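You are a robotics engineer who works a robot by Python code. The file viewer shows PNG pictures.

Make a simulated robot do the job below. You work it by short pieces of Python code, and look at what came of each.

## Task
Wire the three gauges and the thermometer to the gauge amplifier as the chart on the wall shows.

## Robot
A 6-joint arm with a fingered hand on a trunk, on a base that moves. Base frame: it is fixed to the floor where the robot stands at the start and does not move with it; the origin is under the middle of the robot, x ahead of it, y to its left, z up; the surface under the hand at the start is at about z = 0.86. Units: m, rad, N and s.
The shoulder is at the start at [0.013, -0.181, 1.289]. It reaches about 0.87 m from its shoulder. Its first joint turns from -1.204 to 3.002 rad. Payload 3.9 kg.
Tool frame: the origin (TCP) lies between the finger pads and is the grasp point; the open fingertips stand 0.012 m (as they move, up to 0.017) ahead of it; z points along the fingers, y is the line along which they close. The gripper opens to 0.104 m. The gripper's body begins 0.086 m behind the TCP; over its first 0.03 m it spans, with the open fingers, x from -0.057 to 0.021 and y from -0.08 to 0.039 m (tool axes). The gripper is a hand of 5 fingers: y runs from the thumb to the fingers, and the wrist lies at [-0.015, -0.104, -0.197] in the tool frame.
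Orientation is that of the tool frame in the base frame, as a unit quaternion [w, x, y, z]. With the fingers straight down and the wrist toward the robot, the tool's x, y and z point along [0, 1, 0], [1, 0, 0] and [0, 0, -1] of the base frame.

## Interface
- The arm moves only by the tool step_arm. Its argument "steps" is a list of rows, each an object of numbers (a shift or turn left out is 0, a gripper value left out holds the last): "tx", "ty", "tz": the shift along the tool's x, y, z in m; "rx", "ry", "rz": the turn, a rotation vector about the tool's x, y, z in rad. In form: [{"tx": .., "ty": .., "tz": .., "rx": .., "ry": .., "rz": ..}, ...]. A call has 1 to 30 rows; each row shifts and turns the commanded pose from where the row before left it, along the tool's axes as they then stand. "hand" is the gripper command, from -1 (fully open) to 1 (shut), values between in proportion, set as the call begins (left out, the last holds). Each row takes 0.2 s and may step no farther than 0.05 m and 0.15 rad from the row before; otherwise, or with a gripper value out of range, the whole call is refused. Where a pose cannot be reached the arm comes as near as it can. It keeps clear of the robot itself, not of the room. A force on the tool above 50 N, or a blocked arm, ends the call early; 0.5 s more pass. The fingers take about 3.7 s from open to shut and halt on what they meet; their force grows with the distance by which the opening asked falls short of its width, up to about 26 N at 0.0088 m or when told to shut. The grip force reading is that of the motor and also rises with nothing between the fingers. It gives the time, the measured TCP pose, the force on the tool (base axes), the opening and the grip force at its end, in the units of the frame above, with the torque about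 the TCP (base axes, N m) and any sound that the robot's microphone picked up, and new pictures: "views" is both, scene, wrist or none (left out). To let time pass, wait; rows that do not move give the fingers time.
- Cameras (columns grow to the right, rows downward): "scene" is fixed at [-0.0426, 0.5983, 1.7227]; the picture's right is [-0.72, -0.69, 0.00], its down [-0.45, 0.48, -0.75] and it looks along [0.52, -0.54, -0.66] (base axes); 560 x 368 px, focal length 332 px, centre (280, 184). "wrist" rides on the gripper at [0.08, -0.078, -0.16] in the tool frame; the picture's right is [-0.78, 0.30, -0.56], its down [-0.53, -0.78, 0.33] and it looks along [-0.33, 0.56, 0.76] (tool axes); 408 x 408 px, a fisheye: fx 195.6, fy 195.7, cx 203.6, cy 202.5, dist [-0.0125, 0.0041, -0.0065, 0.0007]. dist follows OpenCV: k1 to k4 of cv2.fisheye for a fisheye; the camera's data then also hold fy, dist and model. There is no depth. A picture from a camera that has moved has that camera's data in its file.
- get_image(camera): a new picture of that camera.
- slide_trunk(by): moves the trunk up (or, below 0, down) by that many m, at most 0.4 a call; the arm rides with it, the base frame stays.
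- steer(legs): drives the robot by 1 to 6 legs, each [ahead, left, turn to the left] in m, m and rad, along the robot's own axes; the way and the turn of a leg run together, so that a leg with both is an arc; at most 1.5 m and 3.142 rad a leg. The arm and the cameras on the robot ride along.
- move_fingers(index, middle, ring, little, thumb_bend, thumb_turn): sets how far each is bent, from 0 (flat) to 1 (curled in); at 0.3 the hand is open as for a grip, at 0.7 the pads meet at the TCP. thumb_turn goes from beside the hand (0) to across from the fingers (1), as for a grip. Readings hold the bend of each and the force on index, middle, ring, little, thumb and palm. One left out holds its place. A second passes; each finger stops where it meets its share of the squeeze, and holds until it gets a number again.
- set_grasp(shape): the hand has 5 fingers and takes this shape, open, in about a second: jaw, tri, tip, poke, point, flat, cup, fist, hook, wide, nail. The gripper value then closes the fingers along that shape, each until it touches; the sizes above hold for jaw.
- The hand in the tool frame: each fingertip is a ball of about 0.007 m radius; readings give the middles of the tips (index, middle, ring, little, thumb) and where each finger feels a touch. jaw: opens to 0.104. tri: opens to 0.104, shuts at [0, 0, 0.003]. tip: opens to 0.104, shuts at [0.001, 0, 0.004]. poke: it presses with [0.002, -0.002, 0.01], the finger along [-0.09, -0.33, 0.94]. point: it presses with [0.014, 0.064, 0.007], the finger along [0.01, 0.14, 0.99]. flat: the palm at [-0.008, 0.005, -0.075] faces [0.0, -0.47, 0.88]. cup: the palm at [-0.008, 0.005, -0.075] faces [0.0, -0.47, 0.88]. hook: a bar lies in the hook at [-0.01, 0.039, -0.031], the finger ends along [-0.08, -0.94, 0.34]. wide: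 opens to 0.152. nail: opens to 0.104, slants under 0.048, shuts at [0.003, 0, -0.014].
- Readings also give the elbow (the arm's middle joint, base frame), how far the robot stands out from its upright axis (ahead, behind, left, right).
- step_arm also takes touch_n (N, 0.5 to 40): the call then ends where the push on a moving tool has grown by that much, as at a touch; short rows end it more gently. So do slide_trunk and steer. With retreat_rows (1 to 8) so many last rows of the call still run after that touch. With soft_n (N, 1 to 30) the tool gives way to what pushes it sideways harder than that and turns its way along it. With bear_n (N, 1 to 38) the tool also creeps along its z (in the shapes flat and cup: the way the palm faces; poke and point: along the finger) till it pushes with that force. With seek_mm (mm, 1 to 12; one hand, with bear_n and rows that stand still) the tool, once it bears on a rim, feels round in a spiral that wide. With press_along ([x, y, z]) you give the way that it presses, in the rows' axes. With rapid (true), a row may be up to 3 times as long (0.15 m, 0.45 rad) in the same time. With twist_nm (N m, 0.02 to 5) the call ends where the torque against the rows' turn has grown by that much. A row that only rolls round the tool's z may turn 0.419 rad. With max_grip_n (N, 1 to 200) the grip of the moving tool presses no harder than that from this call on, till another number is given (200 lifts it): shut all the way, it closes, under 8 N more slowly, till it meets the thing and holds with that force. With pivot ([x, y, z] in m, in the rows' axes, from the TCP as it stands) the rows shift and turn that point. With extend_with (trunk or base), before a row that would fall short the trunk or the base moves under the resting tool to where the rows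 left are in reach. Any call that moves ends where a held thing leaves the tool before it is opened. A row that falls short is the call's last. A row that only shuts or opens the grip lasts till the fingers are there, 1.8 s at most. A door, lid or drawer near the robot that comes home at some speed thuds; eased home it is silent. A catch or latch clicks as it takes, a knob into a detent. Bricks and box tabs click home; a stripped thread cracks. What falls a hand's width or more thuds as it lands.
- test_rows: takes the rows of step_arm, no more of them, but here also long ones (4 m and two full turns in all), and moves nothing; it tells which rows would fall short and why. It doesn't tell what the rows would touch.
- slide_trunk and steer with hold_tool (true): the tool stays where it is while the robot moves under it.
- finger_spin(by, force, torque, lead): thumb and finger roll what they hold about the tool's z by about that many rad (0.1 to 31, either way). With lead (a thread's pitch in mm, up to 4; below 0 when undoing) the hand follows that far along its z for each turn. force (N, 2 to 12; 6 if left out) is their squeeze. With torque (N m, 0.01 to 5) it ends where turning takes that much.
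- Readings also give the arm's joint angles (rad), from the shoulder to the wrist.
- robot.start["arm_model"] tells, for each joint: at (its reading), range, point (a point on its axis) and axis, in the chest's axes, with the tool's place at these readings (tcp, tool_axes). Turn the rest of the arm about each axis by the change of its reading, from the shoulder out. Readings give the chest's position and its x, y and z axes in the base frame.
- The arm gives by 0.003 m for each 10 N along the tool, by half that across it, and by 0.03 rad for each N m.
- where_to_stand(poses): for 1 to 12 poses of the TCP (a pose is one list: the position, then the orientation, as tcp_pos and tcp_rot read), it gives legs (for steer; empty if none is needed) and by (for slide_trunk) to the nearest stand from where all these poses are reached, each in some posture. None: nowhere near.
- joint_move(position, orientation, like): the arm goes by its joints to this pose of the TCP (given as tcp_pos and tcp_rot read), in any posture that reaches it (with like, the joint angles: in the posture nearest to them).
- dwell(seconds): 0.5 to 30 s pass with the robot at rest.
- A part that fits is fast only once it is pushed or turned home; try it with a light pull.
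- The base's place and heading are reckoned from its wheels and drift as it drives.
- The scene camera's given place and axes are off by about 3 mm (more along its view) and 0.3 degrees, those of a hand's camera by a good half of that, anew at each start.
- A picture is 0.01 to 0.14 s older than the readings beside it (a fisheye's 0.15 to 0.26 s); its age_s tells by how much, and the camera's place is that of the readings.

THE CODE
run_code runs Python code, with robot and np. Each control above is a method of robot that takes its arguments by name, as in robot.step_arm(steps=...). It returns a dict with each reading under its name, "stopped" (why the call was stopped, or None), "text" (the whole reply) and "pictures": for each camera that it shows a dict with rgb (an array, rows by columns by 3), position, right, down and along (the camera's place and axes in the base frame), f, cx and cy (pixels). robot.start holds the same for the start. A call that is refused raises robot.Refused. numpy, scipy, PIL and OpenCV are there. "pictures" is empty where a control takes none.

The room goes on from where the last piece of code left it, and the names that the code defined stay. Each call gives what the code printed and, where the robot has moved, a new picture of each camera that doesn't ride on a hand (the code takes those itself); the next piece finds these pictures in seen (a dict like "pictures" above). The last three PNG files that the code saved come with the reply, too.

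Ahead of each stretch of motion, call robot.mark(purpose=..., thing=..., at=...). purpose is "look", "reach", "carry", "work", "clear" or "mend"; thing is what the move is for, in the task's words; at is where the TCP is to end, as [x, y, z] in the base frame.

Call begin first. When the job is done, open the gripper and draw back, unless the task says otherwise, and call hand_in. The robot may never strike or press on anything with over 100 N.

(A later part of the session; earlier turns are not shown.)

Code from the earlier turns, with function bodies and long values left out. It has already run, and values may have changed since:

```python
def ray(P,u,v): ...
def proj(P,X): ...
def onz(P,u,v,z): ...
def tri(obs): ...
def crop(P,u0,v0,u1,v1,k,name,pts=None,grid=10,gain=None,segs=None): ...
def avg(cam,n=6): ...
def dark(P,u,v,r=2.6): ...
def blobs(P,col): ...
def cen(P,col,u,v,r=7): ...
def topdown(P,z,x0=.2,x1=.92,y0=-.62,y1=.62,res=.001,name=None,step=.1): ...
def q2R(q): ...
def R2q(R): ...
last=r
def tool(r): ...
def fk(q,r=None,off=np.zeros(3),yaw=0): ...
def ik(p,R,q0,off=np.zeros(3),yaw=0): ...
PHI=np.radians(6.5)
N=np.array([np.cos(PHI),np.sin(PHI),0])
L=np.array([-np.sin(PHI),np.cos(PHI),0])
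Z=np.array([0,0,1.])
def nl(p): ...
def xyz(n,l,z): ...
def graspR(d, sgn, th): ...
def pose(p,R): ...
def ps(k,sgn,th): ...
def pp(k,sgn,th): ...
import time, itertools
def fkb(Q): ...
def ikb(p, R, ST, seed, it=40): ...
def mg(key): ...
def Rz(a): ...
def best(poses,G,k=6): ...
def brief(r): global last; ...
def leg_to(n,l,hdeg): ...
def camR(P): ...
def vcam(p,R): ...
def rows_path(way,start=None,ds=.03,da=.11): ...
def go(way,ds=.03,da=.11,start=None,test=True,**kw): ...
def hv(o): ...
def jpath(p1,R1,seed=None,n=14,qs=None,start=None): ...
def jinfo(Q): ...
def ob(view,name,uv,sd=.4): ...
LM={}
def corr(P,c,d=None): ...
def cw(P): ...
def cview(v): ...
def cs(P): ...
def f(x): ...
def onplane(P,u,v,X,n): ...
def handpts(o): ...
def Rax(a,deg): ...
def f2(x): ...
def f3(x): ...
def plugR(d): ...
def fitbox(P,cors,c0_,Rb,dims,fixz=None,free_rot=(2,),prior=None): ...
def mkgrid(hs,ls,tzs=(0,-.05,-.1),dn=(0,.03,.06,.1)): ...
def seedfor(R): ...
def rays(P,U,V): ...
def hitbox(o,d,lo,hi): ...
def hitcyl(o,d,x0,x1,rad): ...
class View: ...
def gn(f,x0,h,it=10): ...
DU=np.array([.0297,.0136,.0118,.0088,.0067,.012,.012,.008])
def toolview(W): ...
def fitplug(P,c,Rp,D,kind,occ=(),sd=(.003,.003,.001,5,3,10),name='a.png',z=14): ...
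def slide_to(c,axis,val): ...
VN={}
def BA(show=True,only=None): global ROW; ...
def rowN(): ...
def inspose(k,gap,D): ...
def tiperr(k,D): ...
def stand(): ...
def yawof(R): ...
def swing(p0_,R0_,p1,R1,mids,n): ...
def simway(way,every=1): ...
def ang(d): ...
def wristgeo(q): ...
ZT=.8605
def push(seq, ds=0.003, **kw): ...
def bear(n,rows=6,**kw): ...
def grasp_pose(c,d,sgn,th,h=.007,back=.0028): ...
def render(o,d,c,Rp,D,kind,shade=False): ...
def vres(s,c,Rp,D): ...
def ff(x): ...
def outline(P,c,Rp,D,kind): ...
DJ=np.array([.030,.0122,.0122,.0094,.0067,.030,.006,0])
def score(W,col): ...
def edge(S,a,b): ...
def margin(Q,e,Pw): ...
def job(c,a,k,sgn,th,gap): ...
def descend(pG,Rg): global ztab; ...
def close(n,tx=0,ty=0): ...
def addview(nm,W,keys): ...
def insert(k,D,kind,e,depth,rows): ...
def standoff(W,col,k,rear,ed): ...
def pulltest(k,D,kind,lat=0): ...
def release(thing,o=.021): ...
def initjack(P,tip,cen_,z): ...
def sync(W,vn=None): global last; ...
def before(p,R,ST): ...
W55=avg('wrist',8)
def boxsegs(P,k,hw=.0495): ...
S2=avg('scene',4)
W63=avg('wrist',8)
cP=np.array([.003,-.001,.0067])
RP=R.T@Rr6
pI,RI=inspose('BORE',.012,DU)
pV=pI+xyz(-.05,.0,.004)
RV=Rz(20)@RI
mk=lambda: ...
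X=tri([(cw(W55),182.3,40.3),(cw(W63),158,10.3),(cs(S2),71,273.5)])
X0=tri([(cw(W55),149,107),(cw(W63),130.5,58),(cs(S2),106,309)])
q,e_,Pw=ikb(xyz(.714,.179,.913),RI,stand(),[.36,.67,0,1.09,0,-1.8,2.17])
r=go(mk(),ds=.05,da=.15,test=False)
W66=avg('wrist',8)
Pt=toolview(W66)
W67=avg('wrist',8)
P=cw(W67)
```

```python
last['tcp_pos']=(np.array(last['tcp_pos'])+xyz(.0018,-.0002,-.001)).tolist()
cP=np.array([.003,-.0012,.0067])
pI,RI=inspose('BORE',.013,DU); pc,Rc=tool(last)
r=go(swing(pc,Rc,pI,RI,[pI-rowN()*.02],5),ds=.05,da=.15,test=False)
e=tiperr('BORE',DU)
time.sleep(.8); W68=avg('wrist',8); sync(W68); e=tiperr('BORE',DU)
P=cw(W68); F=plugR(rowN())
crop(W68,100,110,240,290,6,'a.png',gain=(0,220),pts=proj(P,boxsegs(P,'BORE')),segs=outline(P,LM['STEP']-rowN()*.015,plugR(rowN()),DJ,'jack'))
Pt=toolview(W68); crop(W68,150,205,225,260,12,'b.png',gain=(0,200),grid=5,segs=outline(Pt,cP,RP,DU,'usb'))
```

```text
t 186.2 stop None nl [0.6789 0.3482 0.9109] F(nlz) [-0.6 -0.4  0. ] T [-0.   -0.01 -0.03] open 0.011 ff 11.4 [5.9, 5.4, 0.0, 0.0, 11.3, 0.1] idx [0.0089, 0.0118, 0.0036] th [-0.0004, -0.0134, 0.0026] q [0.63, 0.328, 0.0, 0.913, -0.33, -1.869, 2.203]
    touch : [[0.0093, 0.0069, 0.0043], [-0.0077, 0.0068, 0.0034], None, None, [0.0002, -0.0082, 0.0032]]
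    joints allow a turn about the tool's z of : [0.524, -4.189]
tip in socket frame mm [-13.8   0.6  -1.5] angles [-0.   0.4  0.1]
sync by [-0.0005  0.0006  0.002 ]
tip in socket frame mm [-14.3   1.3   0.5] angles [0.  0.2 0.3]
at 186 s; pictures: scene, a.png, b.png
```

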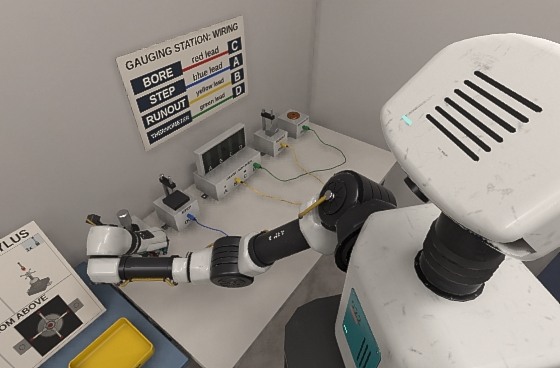

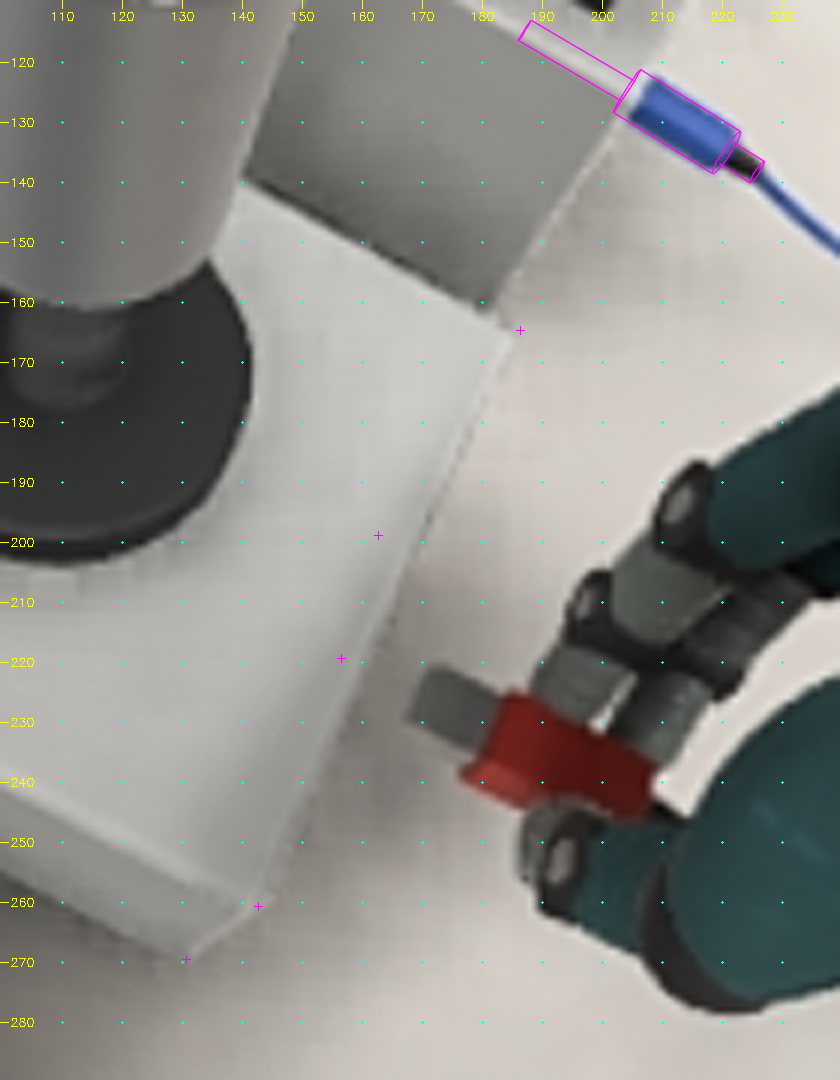

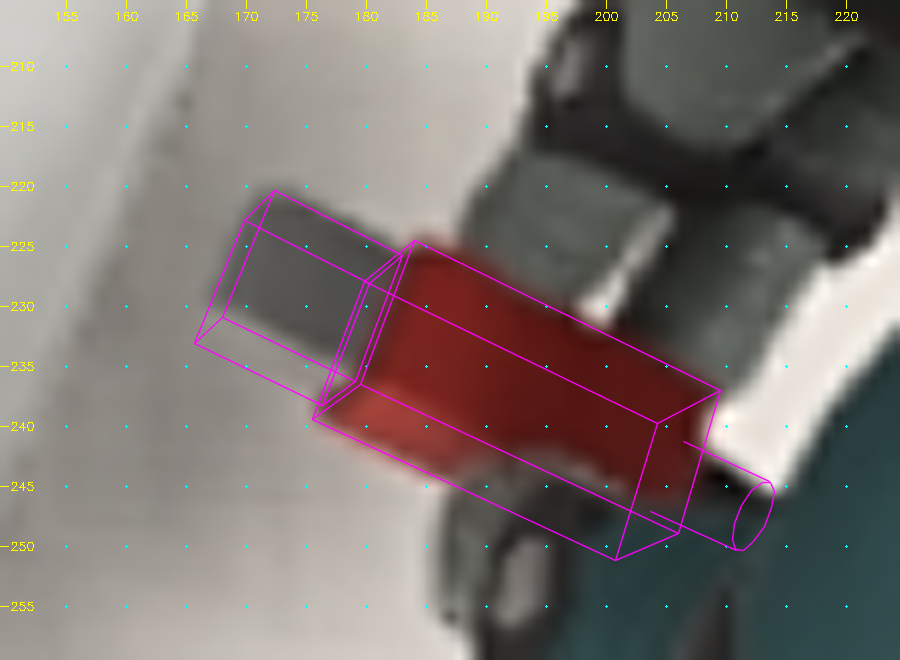

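```python
robot.mark(purpose='work',thing='red plug into the BORE gauge socket',at=inspose('BORE',-.012,DU)[0].tolist())
r,e=insert('BORE',DU,'usb',np.array([-.014,-.0005/.8,-.0008/.8]),.007,0)
time.sleep(.5); W69=avg('wrist',4); P=cw(W69); sync(W69); e=tiperr('BORE',DU)
crop(W69,155,205,225,260,14,'a.png',gain=(0,200),grid=5,segs=outline(P,LM['BORE']-rowN()*(.027-.005),plugR(rowN()),DU,'usb'))
crop(W69,120,110,260,290,6,'b.png',gain=(0,220),pts=proj(P,boxsegs(P,'BORE')),segs=outline(P,LM['STEP']-rowN()*.015,plugR(rowN()),DJ,'jack'))
```

```text
t 188.3 stop None nl [0.7    0.3486 0.9118] F(nlz) [-2.7 -1.5 -0.2] T [ 0.04  0.07 -0.02] open 0.011 ff 11.6 [5.8, 6.0, 0.0, 0.0, 11.2, 0.1] idx [0.0078, 0.0129, 0.003] th [-0.0004, -0.0134, 0.0026] q [0.723, 0.335, 0.0, 0.747, -0.346, -1.787, 2.201]
    touch : [[0.0085, 0.0072, 0.004], [-0.0078, 0.0072, 0.0032], None, None, [0.0003, -0.0085, 0.0021]]
    joints allow a turn about the tool's z of : [0.349, -3.84]
tip in socket frame mm [ 7.3  0.9 -0.6] angles [-0.2  0.4  0.3]
[[0.0078, 0.0129, 0.003], [-0.0075, 0.0118, 0.0032], [-0.0246, -0.0044, -0.0665], [-0.0367, -0.005, -0.0705], [-0.0004, -0.0134, 0.0026]]
sync by [-0.0009  0.0012  0.0007]
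tip in socket frame mm [6.4 2.1 0. ] angles [-0.1  0.4  0.3]
at 188 s; pictures: scene, a.png, b.png
```

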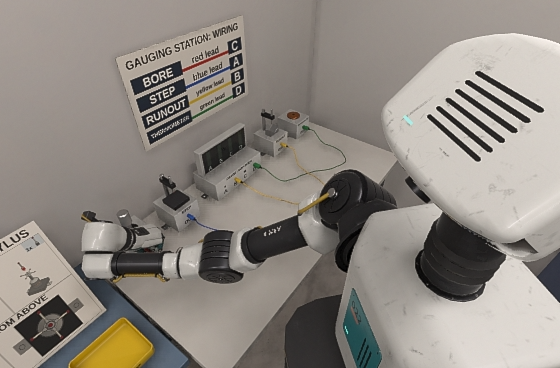

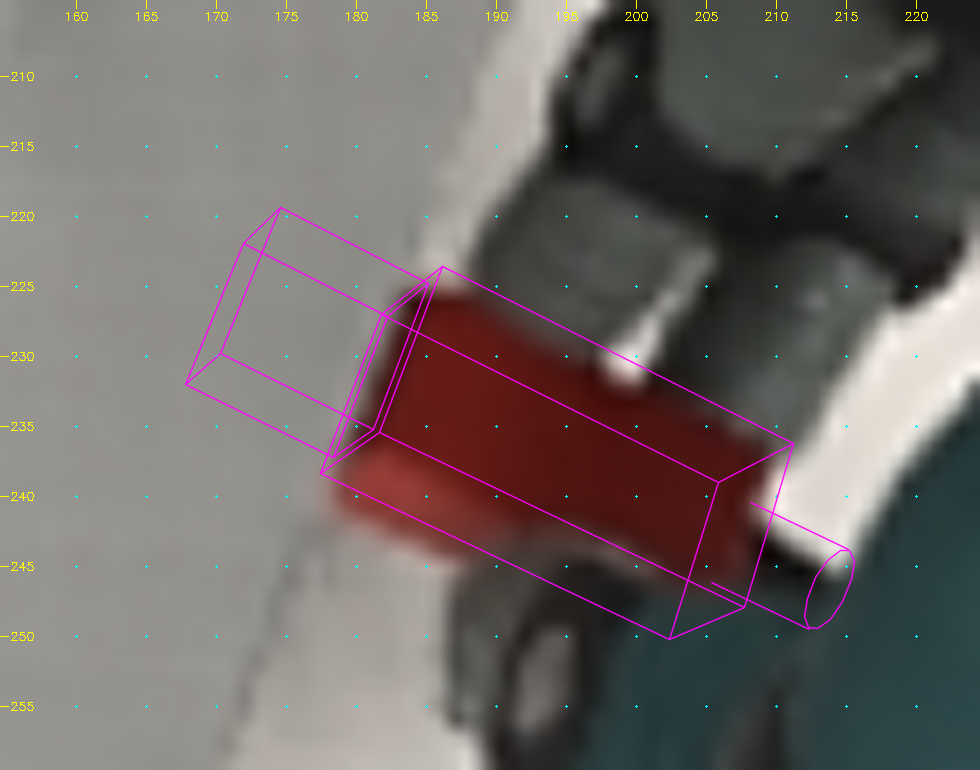

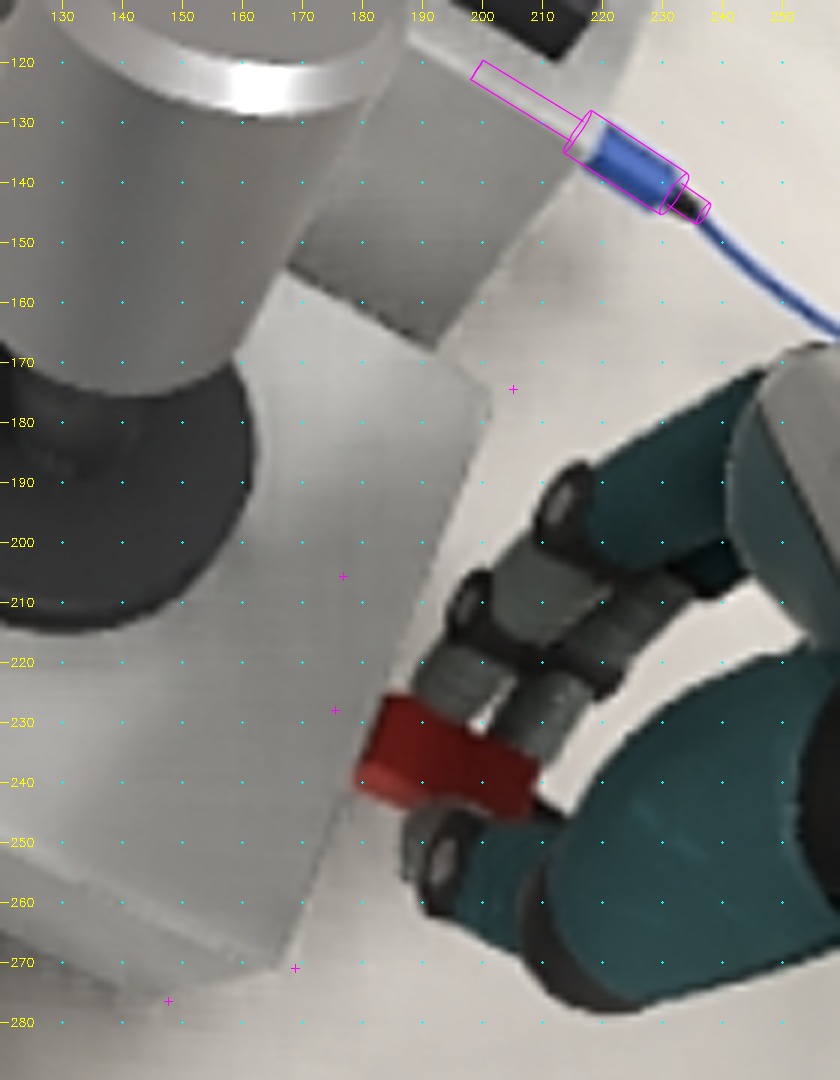

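```python
p,R=tool(last)
r=brief(robot.step_arm(steps=[{}]*13,bear_n=19,press_along=(R.T@rowN()).tolist(),max_grip_n=18,hand=1))
e=tiperr('BORE',DU)
if 'snap' in r['text']:
    r,W70=pulltest('BORE',DU,'usb'); e=tiperr('BORE',DU)
else:
    time.sleep(.4); W70=avg('wrist',4); P=cw(W70)
    crop(W70,155,205,235,270,12,'a.png',gain=(0,200),grid=5,segs=outline(P,LM['BORE']-rowN()*.015,plugR(rowN()),DU,'usb'))
```

```text
t 191.1 stop None nl [0.7098 0.3478 0.9114] F(nlz) [-17.3  -1.1   1. ] T [ 0.03  0.03 -0.04] open 0.0098 ff 17.6 [11.6, 8.8, 0.0, 0.0, 18.8, 0.1] idx [0.0079, 0.0105, 0.0046] th [-0.0022, -0.0126, 0.0019] q [0.805, 0.342, 0.0, 0.592, -0.358, -1.716, 2.204]
    mean force : [-11.74, -2.82, 0.45]
    touch : [[0.0093, 0.007, 0.0041], [-0.0108, 0.0073, 0.0026], None, None, [-0.0028, -0.0081, 0.003]]
    joints allow a turn about the tool's z of : [0.175, -3.491]
    heard : snap
tip in socket frame mm [17.1 -0.1 -1.3] angles [-0.1  0.8  0.2]
t 192.4 stop None nl [0.7077 0.3487 0.9106] F(nlz) [-1.9  0.  -1.6] T [0.   0.01 0.05] open 0.0099 ff 18.2 [9.3, 7.8, 0.0, 0.0, 17.7, 0.1] idx [0.009, 0.0105, 0.0039] th [0.0, -0.0129, 0.0021] q [0.757, 0.339, 0.0, 0.682, -0.354, -1.752, 2.204]
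    touch : [[0.0089, 0.0063, 0.0035], [-0.0095, 0.0073, 0.0027], None, None, [0.0, -0.0077, 0.0014]]
    joints allow a turn about the tool's z of : [0.175, -3.665]
t 192.9 stop None nl [0.7063 0.3488 0.9112] F(nlz) [ 0.8  1.8 -2.1] T [-0.02  0.    0.12] open 0.0099 ff 18.1 [8.7, 7.2, 0.0, 0.0, 17.4, 0.0] idx [0.009, 0.0105, 0.0039] th [0.0013, -0.0129, 0.0019] q [0.74, 0.339, 0.0, 0.714, -0.353, -1.766, 2.203]
    touch : [[0.0094, 0.0069, 0.0047], [-0.0089, 0.0061, 0.0025], None, None, [0.0015, -0.0078, 0.0032]]
    joints allow a turn about the tool's z of : [0.175, -3.84]
tip in socket frame mm [13.7  1.  -1.1] angles [-0.1  0.1  0.3]
at 193 s; pictures: scene, b.png
```

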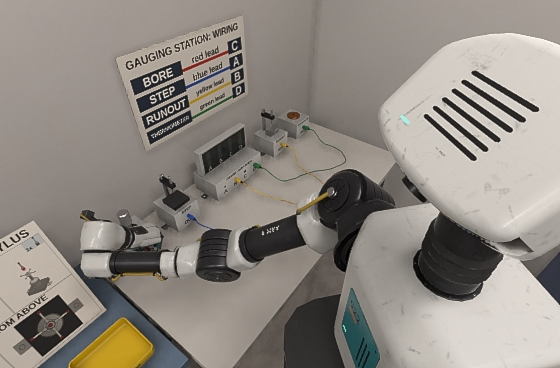

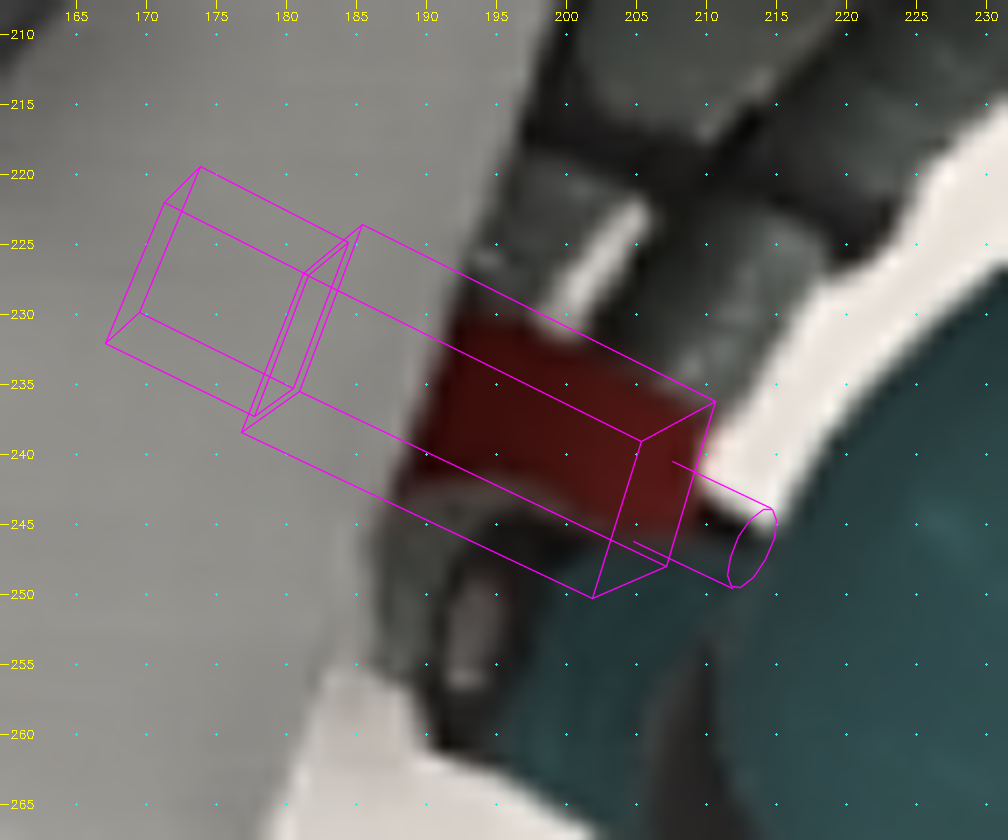

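```python
r=push([(-.0018,.0004,-.0004)]); e=tiperr('BORE',DU)
time.sleep(.4); W71=avg('wrist',8); P=cw(W71)
crop(W71,160,208,232,268,14,'b.png',gain=(0,200),grid=5,segs=outline(P,LM['BORE']-rowN()*.015,plugR(rowN()),DU,'usb'))
crop(W71,220,50,380,220,6,'c.png')
S3=avg('scene',6); topdown(cs(S3),ZT+.003,name='a.png')
```

```text
t 193.5 stop None nl [0.7056 0.3492 0.9121] F(nlz) [ 3.4  0.6 -2.9] T [-0.03  0.01  0.09] open 0.0095 ff 17.8 [8.1, 7.1, 0.0, 0.1, 16.5, 0.0] idx [0.009, 0.0105, 0.0039] th [0.0029, -0.0122, 0.0033] q [0.73, 0.337, 0.0, 0.735, -0.351, -1.777, 2.203]
    touch : [[0.0089, 0.0075, 0.0038], [-0.0084, 0.0068, 0.0038], None, None, [0.003, -0.008, 0.0029]]
    joints allow a turn about the tool's z of : [0.349, -3.665]
tip in socket frame mm [12.9  1.5 -0.2] angles [-0.1  0.1  0.4]
at 194 s; pictures: scene, b.png, c.png, a.png
```

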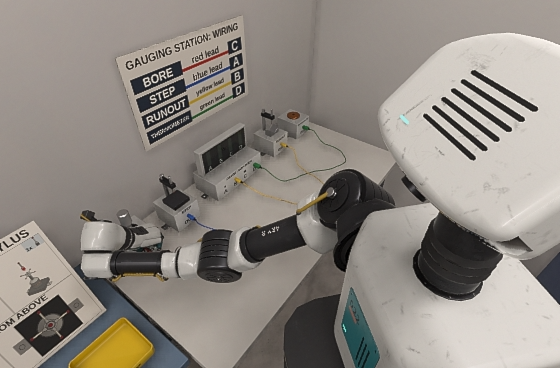

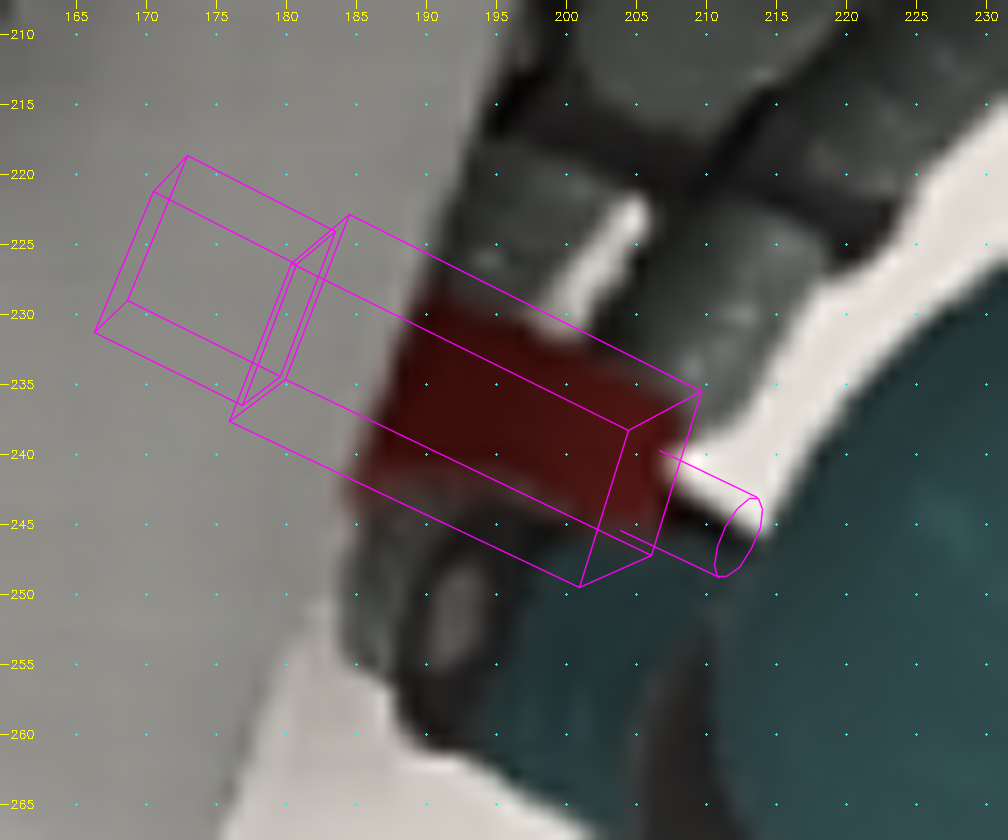

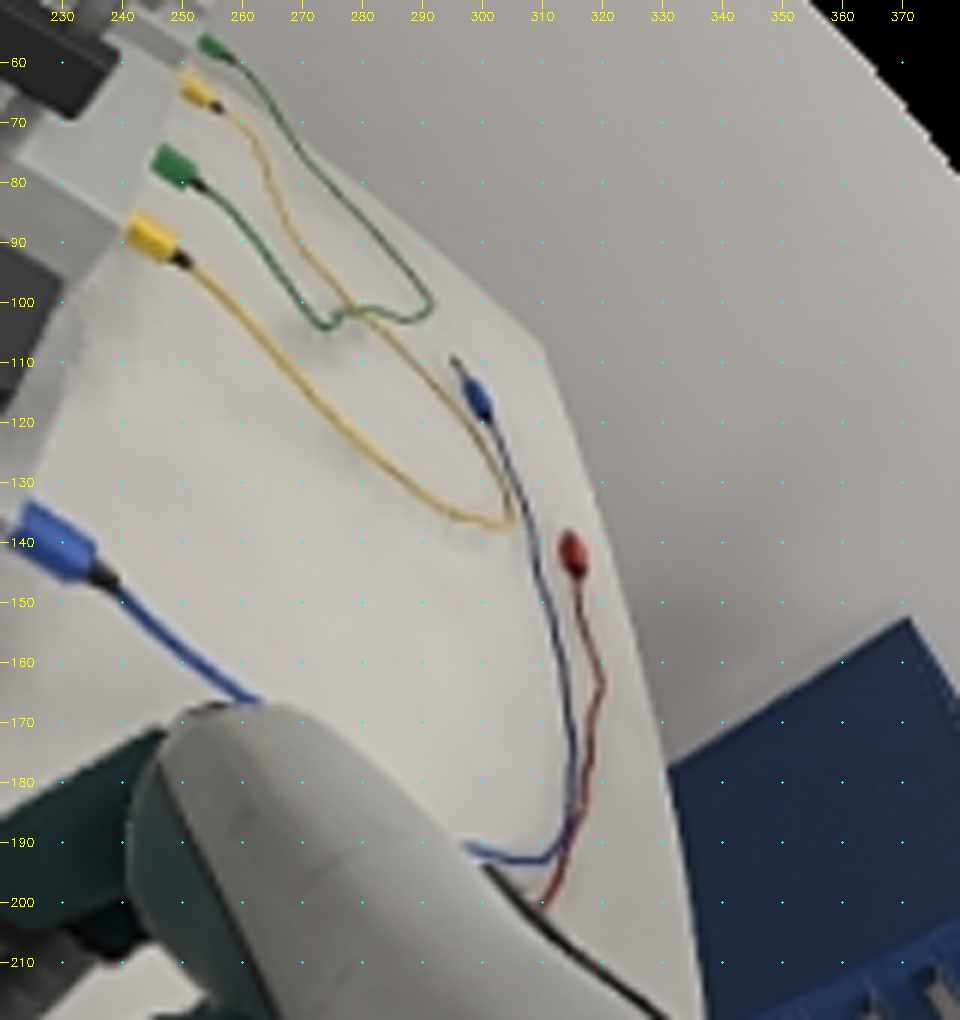

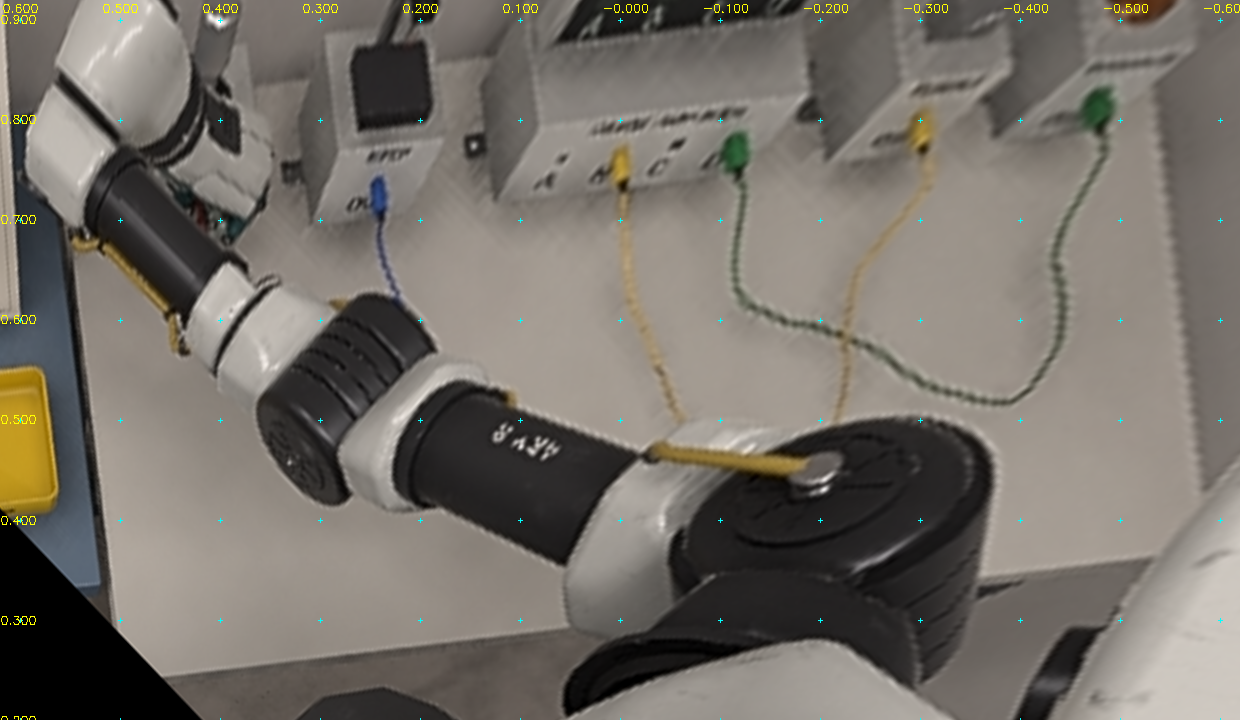

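```python
P=cw(W71)
for nm,uv,z in [('blue',(299.2,116),.0065),('tip',(295,109),.0065),('red',(315.1,142),.006),('redcord',(316.3,152),.002),('redcord',(320,163),.002),('yellow',(305,136),.002),('yellow',(300,123),.002),('bluecord',(308,135),.002),('cross',(314,189),.003)]: print(nm,nl(onz(P,*uv,ZT+z)))
Sx=cs(seen['scene'])
G=mkgrid([0,10,20,30,40],[-.2,-.15,-.1,-.05,0,.05,.1],tzs=(stand()[3],),dn=(0,.02,.05,.08)); G=G[G[:,0]<=.09]
best(job((.46,-.30),-80,'A',-1,5,.06)+job((.38,-.2),-88,'C',-1,5,.04),G,10)
```

```text
blue [ 0.4478 -0.3115  0.867 ]
tip [ 0.4671 -0.3499  0.867 ]
red [ 0.3724 -0.2053  0.8665]
redcord [ 0.3735 -0.1456  0.8625]
redcord [ 0.3628 -0.0952  0.8625]
yellow [ 0.43   -0.1849  0.8625]
yellow [ 0.4462 -0.2598  0.8625]
bluecord [ 0.4076 -0.2176  0.8625]
cross [0.4246 0.0654 0.8635]
[ 0.0661 -0.05    0.3491  0.0505] [0.51 0.18 0.46 0.58 0.25 0.43 0.3  0.12 0.45 0.56 0.37 0.52]
[0.0765 0.     0.1745 0.0505] [0.59 0.43 0.44 0.51 0.05 0.33 0.31 0.12 0.41 0.44 0.14 0.38]
[ 0.0861 -0.05    0.3491  0.0505] [0.46 0.   0.45 0.66 0.41 0.54 0.26 0.07 0.44 0.66 0.5  0.62]
[ 0.06   -0.2     0.      0.0505] [-1. -1. -1. -1. -1. -1. -1. -1. -1. -1. -1. -1.]
[0.06   0.     0.     0.0505] [ 0.45  0.49  0.49  0.11 -1.   -1.    0.36  0.28  0.43 -1.   -1.   -1.  ]
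[0.06   0.05   0.     0.0505] [ 0.62  0.67  0.51  0.19 -1.   -1.    0.43  0.27  0.44 -1.   -1.   -1.  ]
[ 0.06   -0.1     0.      0.0505] [ 0.35  0.35  0.13 -1.   -1.   -1.   -1.   -1.    0.03 -1.   -1.   -1.  ]
[ 0.06   -0.15    0.      0.0505] [ 0.16  0.08 -1.   -1.   -1.   -1.   -1.   -1.   -1.   -1.   -1.   -1.  ]
[ 0.03   -0.15    0.      0.0505] [ 0.23  0.16 -1.   -1.   -1.   -1.   -1.   -1.   -1.   -1.   -1.   -1.  ]
[ 0.03   -0.1     0.      0.0505] [ 0.35  0.36  0.2  -1.   -1.   -1.   -1.   -1.    0.11 -1.   -1.   -1.  ]
    [-0.66  0.71  0.    2.16  0.05 -0.91  0.74] elbow [ 0.088 -0.463  1.124] wrist [ 0.357 -0.316  1.071]
    [-0.82  1.05  0.    2.26  0.01 -0.89  1.12] elbow [ 0.14  -0.518  1.205] wrist [ 0.357 -0.316  1.111]
    [ 0.02  0.35  0.    2.04  0.53 -1.38 -0.36] elbow [ 0.208 -0.308  1.027] wrist [ 0.495 -0.227  1.125]
    [ 0.66  0.05  0.    1.18  0.62 -1.52 -1.21] elbow [ 0.355 -0.152  1.094] wrist [ 0.665 -0.102  1.11 ]
    [ 0.92  0.07  0.    0.71  0.65 -1.37 -1.35] elbow [ 0.409 -0.141  1.159] wrist [ 0.717 -0.102  1.11 ]
    [ 0.84  0.07  0.    0.96  0.64 -1.5  -1.25] elbow [ 0.393 -0.145  1.136] wrist [ 0.705 -0.102  1.14 ]
    [-0.6  -0.16  0.    2.3  -0.35 -1.07  0.22] elbow [-0.032 -0.219  1.053] wrist [ 0.275 -0.201  1.071]
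    [-0.57 -0.2   0.    2.42 -0.35 -1.2   0.14] elbow [-0.027 -0.204  1.051] wrist [ 0.275 -0.201  1.111]
    [-0.08  0.33  0.    2.14  0.46 -1.37 -0.27] elbow [ 0.176 -0.315  1.024] wrist [ 0.46  -0.227  1.125]
    [ 0.65  0.28  0.    1.16  0.84 -1.56 -1.3 ] elbow [ 0.371 -0.227  1.101] wrist [ 0.685 -0.212  1.11 ]
    [ 0.81  0.27  0.    0.87  0.81 -1.49 -1.41] elbow [ 0.404 -0.211  1.138] wrist [ 0.717 -0.212  1.11 ]
    [ 0.75  0.29  0.    1.09  0.83 -1.59 -1.3 ] elbow [ 0.391 -0.221  1.122] wrist [ 0.705 -0.212  1.14 ]
at 194 s; pictures: none, as the robot has not moved
```

```python
G=np.array([[n,l,np.radians(h),stand()[3]] for n in (.04,.05,.06,.07,.08) for l in (-.1,-.075,-.05,-.025,0,.025) for h in (10,15,20,25)])
best(job((.45,-.31),-68,'A',-1,5,.06)+job((.373,-.205),-88,'C',-1,5,.04),G,10)
print(stand())
```

```text
[ 0.07   -0.05    0.2618  0.0505] [0.51 0.19 0.43 0.51 0.08 0.34 0.31 0.12 0.37 0.5  0.26 0.44]
[ 0.08   -0.025   0.1745  0.0505] [0.54 0.35 0.42 0.5  0.04 0.33 0.29 0.11 0.37 0.46 0.2  0.41]
[ 0.08   -0.05    0.2618  0.0505] [0.48 0.01 0.42 0.56 0.22 0.41 0.27 0.09 0.37 0.55 0.35 0.5 ]
[ 0.06   -0.075   0.3491  0.0505] [0.49 0.   0.44 0.51 0.09 0.35 0.23 0.11 0.38 0.52 0.31 0.47]
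[ 0.04   -0.075   0.1745  0.0505] [ 0.54  0.45  0.47  0.06 -1.   -1.    0.   -1.    0.41 -1.   -1.   -1.  ]
[ 0.04   -0.1     0.1745  0.0505] [ 0.45  0.44  0.48 -1.   -1.   -1.   -1.   -1.    0.43 -1.   -1.   -1.  ]
[ 0.04   -0.1     0.3491  0.0505] [ 0.51  0.34  0.43  0.35 -1.   -1.    0.08 -1.    0.37  0.38 -1.    0.31]
[ 0.04   -0.1     0.2618  0.0505] [ 0.55  0.38  0.44  0.21 -1.   -1.   -1.   -1.    0.38  0.24 -1.    0.11]
[ 0.04   -0.05    0.1745  0.0505] [ 0.63  0.47  0.47  0.17 -1.   -1.    0.27  0.17  0.4   0.03 -1.   -1.  ]
[ 0.04   -0.05    0.2618  0.0505] [ 0.6   0.44  0.47  0.33 -1.   -1.    0.38  0.21  0.4   0.28 -1.    0.17]
    [-0.63  0.76  0.    2.16  0.27 -0.81  0.4 ] elbow [ 0.071 -0.471  1.128] wrist [ 0.352 -0.347  1.071]
    [-0.79  1.09  0.    2.24  0.16 -0.73  0.82] elbow [ 0.117 -0.526  1.21 ] wrist [ 0.352 -0.347  1.111]
    [ 0.1   0.25  0.    1.99  0.57 -1.48 -0.57] elbow [ 0.205 -0.282  1.021] wrist [ 0.498 -0.239  1.125]
    [ 0.72 -0.05  0.    1.08  0.55 -1.51 -1.26] elbow [ 0.353 -0.141  1.107] wrist [ 0.665 -0.102  1.11 ]
    [ 1.05 -0.02  0.    0.46  0.61 -1.28 -1.44] elbow [ 0.417 -0.136  1.196] wrist [ 0.717 -0.102  1.11 ]
    [ 0.91 -0.03  0.    0.83  0.58 -1.47 -1.3 ] elbow [ 0.393 -0.139  1.155] wrist [ 0.705 -0.102  1.14 ]
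    [-0.57 -0.24  0.    2.3  -0.33 -1.06  0.06] elbow [-0.039 -0.182  1.054] wrist [ 0.268 -0.206  1.071]
    [-0.53 -0.3   0.    2.42 -0.33 -1.2  -0.03] elbow [-0.032 -0.162  1.053] wrist [ 0.268 -0.206  1.111]
    [-0.    0.18  0.    2.11  0.4  -1.46 -0.43] elbow [ 0.167 -0.269  1.012] wrist [ 0.456 -0.23   1.125]
    [ 0.73  0.17  0.    1.06  0.75 -1.56 -1.36] elbow [ 0.371 -0.213  1.112] wrist [ 0.685 -0.212  1.11 ]
    [ 0.91  0.17  0.    0.73  0.73 -1.47 -1.48] elbow [ 0.407 -0.201  1.158] wrist [ 0.717 -0.212  1.11 ]
    [ 0.82  0.17  0.    0.98  0.75 -1.59 -1.36] elbow [ 0.391 -0.209  1.135] wrist [ 0.705 -0.212  1.14 ]
[-0.0009  0.3362  0.8626  0.0505]
at 194 s; pictures: none, as the robot has not moved
```

```python
def job2(c,a,k,sgn,th,gap):
    J=job(c,a,k,sgn,th,gap); J[1]=(J[0][0]+xyz(.008,0,.03),J[0][1]); J[4]=(LM[k]+.006*Z-.004*N,J[4][1]); return J
G=np.array([[n,l,np.radians(h),stand()[3]] for n in (.05,.06,.07,.08) for l in (-.1,-.075,-.05,-.025,0,.025,.05) for h in (5,10,15,20,25)])
best(job2((.45,-.31),-68,'A',-1,5,.06)+job2((.373,-.205),-88,'C',-1,5,.04),G,12)
```

```text
[ 0.08   -0.05    0.2618  0.0505] [0.48 0.34 0.42 0.56 0.18 0.41 0.27 0.16 0.37 0.55 0.32 0.5 ]
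[ 0.07   -0.075   0.3491  0.0505] [0.46 0.24 0.44 0.56 0.19 0.41 0.17 0.13 0.38 0.57 0.36 0.53]
[ 0.06   -0.1     0.4363  0.0505] [0.45 0.15 0.46 0.56 0.18 0.41 0.11 0.07 0.4  0.59 0.38 0.55]
[ 0.08   -0.075   0.3491  0.0505] [0.44 0.17 0.43 0.61 0.29 0.47 0.11 0.06 0.37 0.62 0.43 0.58]
[0.08   0.     0.1745 0.0505] [0.6  0.26 0.47 0.53 0.03 0.36 0.28 0.16 0.41 0.46 0.13 0.4 ]
[ 0.05   -0.1     0.0873  0.0505] [ 0.37  0.37  0.43 -1.   -1.   -1.   -1.   -1.    0.27 -1.   -1.   -1.  ]
[ 0.05   -0.1     0.2618  0.0505] [ 0.51  0.41  0.42  0.3  -1.   -1.   -1.   -1.    0.37  0.33 -1.    0.25]
[ 0.05   -0.1     0.1745  0.0505] [ 0.46  0.47  0.46  0.11 -1.   -1.   -1.   -1.    0.42  0.17 -1.   -1.  ]
[ 0.05   -0.075   0.3491  0.0505] [ 0.51  0.38  0.45  0.46 -1.    0.26  0.29  0.23  0.39  0.46  0.14  0.41]
[ 0.05   -0.075   0.4363  0.0505] [ 0.29 -1.    0.56  0.55  0.14  0.4   0.32  0.19  0.49  0.56  0.32  0.51]
[ 0.05   -0.05    0.0873  0.0505] [ 0.52  0.54  0.48  0.05 -1.   -1.    0.06 -0.    0.42 -1.   -1.   -1.  ]
[ 0.05   -0.05    0.1745  0.0505] [ 0.6   0.5   0.45  0.27 -1.   -1.    0.23  0.18  0.38  0.22 -1.    0.05]
    [-0.67  0.77  0.    2.18  0.24 -0.79  0.44] elbow [ 0.075 -0.475  1.136] wrist [ 0.352 -0.347  1.071]
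    [-0.73  0.97  0.    2.23  0.21 -0.77  0.66] elbow [ 0.107 -0.51   1.181] wrist [ 0.36  -0.347  1.101]
    [ 0.07  0.24  0.    2.03  0.56 -1.48 -0.56] elbow [ 0.206 -0.284  1.02 ] wrist [ 0.498 -0.239  1.125]
    [ 0.68 -0.06  0.    1.15  0.54 -1.54 -1.25] elbow [ 0.354 -0.142  1.098] wrist [ 0.665 -0.102  1.11 ]
    [ 0.98 -0.02  0.    0.61  0.6  -1.34 -1.39] elbow [ 0.415 -0.137  1.175] wrist [ 0.721 -0.102  1.11 ]
    [ 0.86 -0.03  0.    0.93  0.57 -1.5  -1.27] elbow [ 0.393 -0.14   1.141] wrist [ 0.705 -0.102  1.14 ]
    [-0.6  -0.27  0.    2.31 -0.33 -1.04  0.04] elbow [-0.039 -0.177  1.06 ] wrist [ 0.268 -0.206  1.071]
    [-0.55 -0.29  0.    2.39 -0.33 -1.16 -0.01] elbow [-0.026 -0.166  1.055] wrist [ 0.276 -0.206  1.101]
    [-0.03  0.17  0.    2.14  0.39 -1.46 -0.42] elbow [ 0.167 -0.269  1.011] wrist [ 0.456 -0.23   1.125]
    [ 0.68  0.17  0.    1.14  0.76 -1.58 -1.33] elbow [ 0.371 -0.216  1.101] wrist [ 0.685 -0.212  1.11 ]
    [ 0.87  0.17  0.    0.81  0.74 -1.49 -1.45] elbow [ 0.409 -0.204  1.147] wrist [ 0.721 -0.212  1.11 ]
    [ 0.77  0.18  0.    1.07  0.75 -1.61 -1.33] elbow [ 0.391 -0.212  1.123] wrist [ 0.705 -0.212  1.14 ]
at 194 s; pictures: none, as the robot has not moved
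```

```python
def wts(poses):
    t=robot.where_to_stand(poses=[list(map(float,p))+list(map(float,R2q(R))) for p,R in poses]); print(t['text'])
    if t.get('legs'):
        x,y,h=last['robot x, y, heading']
        for a,b,tn in t['legs']:
            V=np.array([[np.sin(tn),-(1-np.cos(tn))],[1-np.cos(tn),np.sin(tn)]])/tn if abs(tn)>1e-4 else np.eye(2)
            d=Rz(np.degrees(h))[:2,:2]@V@[a,b]; x+=d[0]; y+=d[1]; h+=tn
        print('->',nl(np.array([x,y,0])),np.degrees(h-PHI))
JA=job2((.45,-.31),-68,'A',-1,5,.06); JC=job2((.373,-.205),-88,'C',-1,5,.04)
wts(JA+JC); wts(JA); wts(JC)
G=np.array([[n,l,np.radians(h),stand()[3]] for n in (.0,.02,.04,.06,.08) for l in np.arange(-.3,.21,.025) for h in range(-10,51,5)])
print('A'); best(JA,G,5); print('C'); best(JC,G,12)
```

```text
legs: [[-0.45, -0.45, 0.0], [0.0, 0.0, 0.262]]
by: 0.0
-> [ 0.0482 -0.2983  0.    ] 64.43217503719592
legs: [[-0.45, -0.45, 0.0], [0.0, 0.0, 0.262]]
by: 0.0
-> [ 0.0482 -0.2983  0.    ] 64.43217503719592
legs: [[-0.45, -0.45, 0.0], [0.0, 0.0, 0.262]]
by: 0.0
-> [ 0.0482 -0.2983  0.    ] 64.43217503719592
A
[ 0.08   -0.125   0.4363  0.0505] [0.36 0.25 0.39 0.6  0.3  0.48]
[ 0.06   -0.175   0.6109  0.0505] [0.35 0.24 0.44 0.58 0.26 0.45]
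[ 0.04   -0.25    0.8727  0.0505] [0.35 0.23 0.61 0.56 0.22 0.43]
[ 0.08   -0.1     0.3491  0.0505] [0.39 0.29 0.38 0.57 0.22 0.43]
[ 0.08   -0.15    0.5236  0.0505] [0.33 0.22 0.4  0.64 0.36 0.52]
    [-0.72  0.55  0.    2.26  0.02 -0.91  0.52] elbow [ 0.09  -0.509  1.109] wrist [ 0.352 -0.347  1.071]
    [-0.75  0.71  0.    2.33  0.04 -0.95  0.66] elbow [ 0.12  -0.541  1.136] wrist [ 0.36  -0.347  1.101]
    [ 0.01  0.2   0.    2.09  0.42 -1.45 -0.42] elbow [ 0.22  -0.331  1.014] wrist [ 0.498 -0.239  1.125]
    [ 0.64 -0.01  0.    1.21  0.53 -1.48 -1.11] elbow [ 0.363 -0.186  1.088] wrist [ 0.665 -0.102  1.11 ]
    [ 0.88  0.03  0.    0.78  0.59 -1.33 -1.24] elbow [ 0.418 -0.177  1.148] wrist [ 0.721 -0.102  1.11 ]
    [ 0.8   0.02  0.    1.03  0.57 -1.46 -1.14] elbow [ 0.401 -0.181  1.126] wrist [ 0.705 -0.102  1.14 ]
C
[ 0.     -0.2     0.8727  0.0505] [0.44 0.31 0.56 0.58 0.36 0.54]
[ 0.     -0.225   0.8727  0.0505] [0.38 0.38 0.61 0.55 0.31 0.5 ]
[ 0.02   -0.2     0.8727  0.0505] [0.35 0.29 0.48 0.67 0.49 0.64]
[ 0.     -0.175   0.7854  0.0505] [0.43 0.31 0.59 0.54 0.28 0.49]
[ 0.02   -0.175   0.7854  0.0505] [0.38 0.27 0.5  0.64 0.44 0.6 ]
[ 0.02   -0.15    0.6981  0.0505] [0.39 0.26 0.53 0.59 0.37 0.55]
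[ 0.02   -0.125   0.6109  0.0505] [0.38 0.26 0.57 0.53 0.27 0.48]
[ 0.     -0.175   0.8727  0.0505] [0.39 0.25 0.47 0.61 0.39 0.56]
[ 0.     -0.15    0.7854  0.0505] [0.38 0.25 0.56 0.56 0.31 0.51]
[ 0.     -0.25    0.8727  0.0505] [0.24 0.25 0.55 0.51 0.24 0.46]
[ 0.02   -0.15    0.6109  0.0505] [0.25 0.24 0.48 0.51 0.23 0.46]
[ 0.04   -0.15    0.6981  0.0505] [0.24 0.23 0.45 0.68 0.5  0.65]
    [-0.52 -0.13  0.    2.21 -0.62 -1.26  0.79] elbow [ 0.021 -0.387  1.041] wrist [ 0.268 -0.206  1.071]
    [-0.48 -0.11  0.    2.29 -0.59 -1.37  0.73] elbow [ 0.034 -0.383  1.035] wrist [ 0.276 -0.206  1.101]
    [-0.32  0.76  0.    2.12  0.34 -1.1   0.49] elbow [ 0.286 -0.491  1.102] wrist [ 0.456 -0.23   1.125]
    [ 0.46  0.68  0.    1.18  1.1  -1.27 -1.01] elbow [ 0.394 -0.334  1.121] wrist [ 0.685 -0.212  1.11 ]
    [ 0.68  0.65  0.    0.86  1.05 -1.28 -1.2 ] elbow [ 0.418 -0.29   1.15 ] wrist [ 0.721 -0.212  1.11 ]
    [ 0.56  0.7   0.    1.12  1.09 -1.33 -1.03] elbow [ 0.409 -0.322  1.138] wrist [ 0.705 -0.212  1.14 ]
at 194 s; pictures: scene
```

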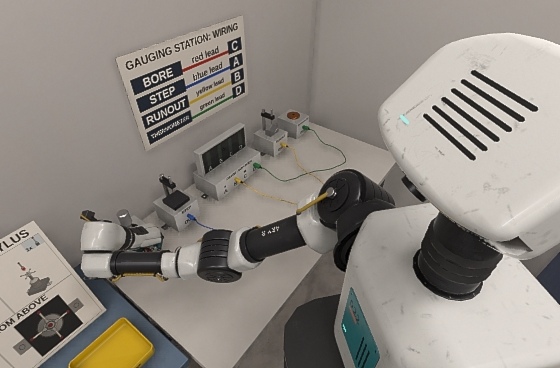

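```python
G=np.array([[n,l,np.radians(h),stand()[3]] for n in (.01,.02,.03,.04,.05,.06) for l in np.arange(-.35,-.1,.0125) for h in range(30,66,5)])
best(JA+JC,G,12)
```

```text
[ 0.03   -0.3125  1.1345  0.0505] [0.35 0.22 0.57 0.58 0.26 0.46 0.21 0.22 0.51 0.73 0.58 0.71]
[ 0.03   -0.325   1.1345  0.0505] [0.36 0.22 0.64 0.55 0.19 0.41 0.18 0.18 0.55 0.71 0.56 0.69]
[ 0.04   -0.3     1.1345  0.0505] [0.33 0.2  0.41 0.65 0.39 0.55 0.14 0.14 0.45 0.79 0.65 0.77]
[ 0.03   -0.2875  1.0472  0.0505] [0.36 0.23 0.61 0.58 0.25 0.45 0.13 0.13 0.51 0.72 0.56 0.69]
[ 0.04   -0.3125  1.1345  0.0505] [0.33 0.2  0.58 0.62 0.34 0.51 0.11 0.11 0.48 0.77 0.63 0.75]
[ 0.03   -0.3     1.0472  0.0505] [0.36 0.23 0.64 0.54 0.17 0.41 0.09 0.08 0.54 0.7  0.54 0.67]
[ 0.04   -0.325   1.1345  0.0505] [0.34 0.2  0.6  0.59 0.29 0.47 0.08 0.08 0.51 0.75 0.61 0.73]
[ 0.02   -0.2875  1.0472  0.0505] [0.38 0.08 0.65 0.54 0.12 0.39 0.22 0.23 0.54 0.68 0.51 0.65]
[ 0.04   -0.275   1.0472  0.0505] [0.34 0.17 0.55 0.65 0.38 0.54 0.07 0.06 0.45 0.77 0.63 0.75]
[ 0.03   -0.2625  0.9599  0.0505] [0.37 0.24 0.62 0.57 0.22 0.43 0.07 0.06 0.51 0.7  0.53 0.67]
[ 0.02   -0.2625  0.9599  0.0505] [0.39 0.1  0.66 0.52 0.05 0.37 0.17 0.17 0.55 0.66 0.48 0.62]
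[ 0.04   -0.3375  1.1345  0.0505] [0.35 0.21 0.64 0.55 0.21 0.43 0.06 0.05 0.55 0.73 0.58 0.71]
    [-0.91  0.58  0.    2.27 -0.33 -1.14  1.34] elbow [ 0.276 -0.637  1.146] wrist [ 0.352 -0.347  1.071]
    [-1.04  0.88  0.    2.35 -0.27 -1.21  1.62] elbow [ 0.356 -0.638  1.207] wrist [ 0.36  -0.347  1.101]
    [-0.42  0.93  0.    2.09  0.35 -1.    0.7 ] elbow [ 0.413 -0.539  1.145] wrist [ 0.498 -0.239  1.125]
    [ 0.51  0.56  0.    1.18  0.82 -1.17 -0.71] elbow [ 0.424 -0.305  1.106] wrist [ 0.665 -0.102  1.11 ]
    [ 0.79  0.56  0.    0.73  0.85 -1.12 -0.98] elbow [ 0.449 -0.254  1.16 ] wrist [ 0.721 -0.102  1.11 ]
    [ 0.67  0.59  0.    1.01  0.85 -1.21 -0.81] elbow [ 0.445 -0.281  1.139] wrist [ 0.705 -0.102  1.14 ]
    [-0.42 -0.3   0.    2.12 -0.84 -1.35  0.96] elbow [ 0.064 -0.433  1.039] wrist [ 0.268 -0.206  1.071]
    [-0.39 -0.29  0.    2.2  -0.83 -1.43  0.88] elbow [ 0.071 -0.424  1.035] wrist [ 0.276 -0.206  1.101]
    [-0.36  0.7   0.    2.16  0.16 -1.23  0.73] elbow [ 0.363 -0.525  1.092] wrist [ 0.456 -0.23   1.125]
    [ 0.18  0.87  0.    1.4   1.16 -1.05 -0.67] elbow [ 0.453 -0.425  1.132] wrist [ 0.685 -0.212  1.11 ]
    [ 0.34  0.83  0.    1.18  1.17 -1.1  -0.84] elbow [ 0.461 -0.389  1.137] wrist [ 0.721 -0.212  1.11 ]
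    [ 0.25  0.91  0.    1.36  1.2  -1.1  -0.69] elbow [ 0.466 -0.418  1.147] wrist [ 0.705 -0.212  1.14 ]
at 194 s; pictures: none, as the robot has not moved
```

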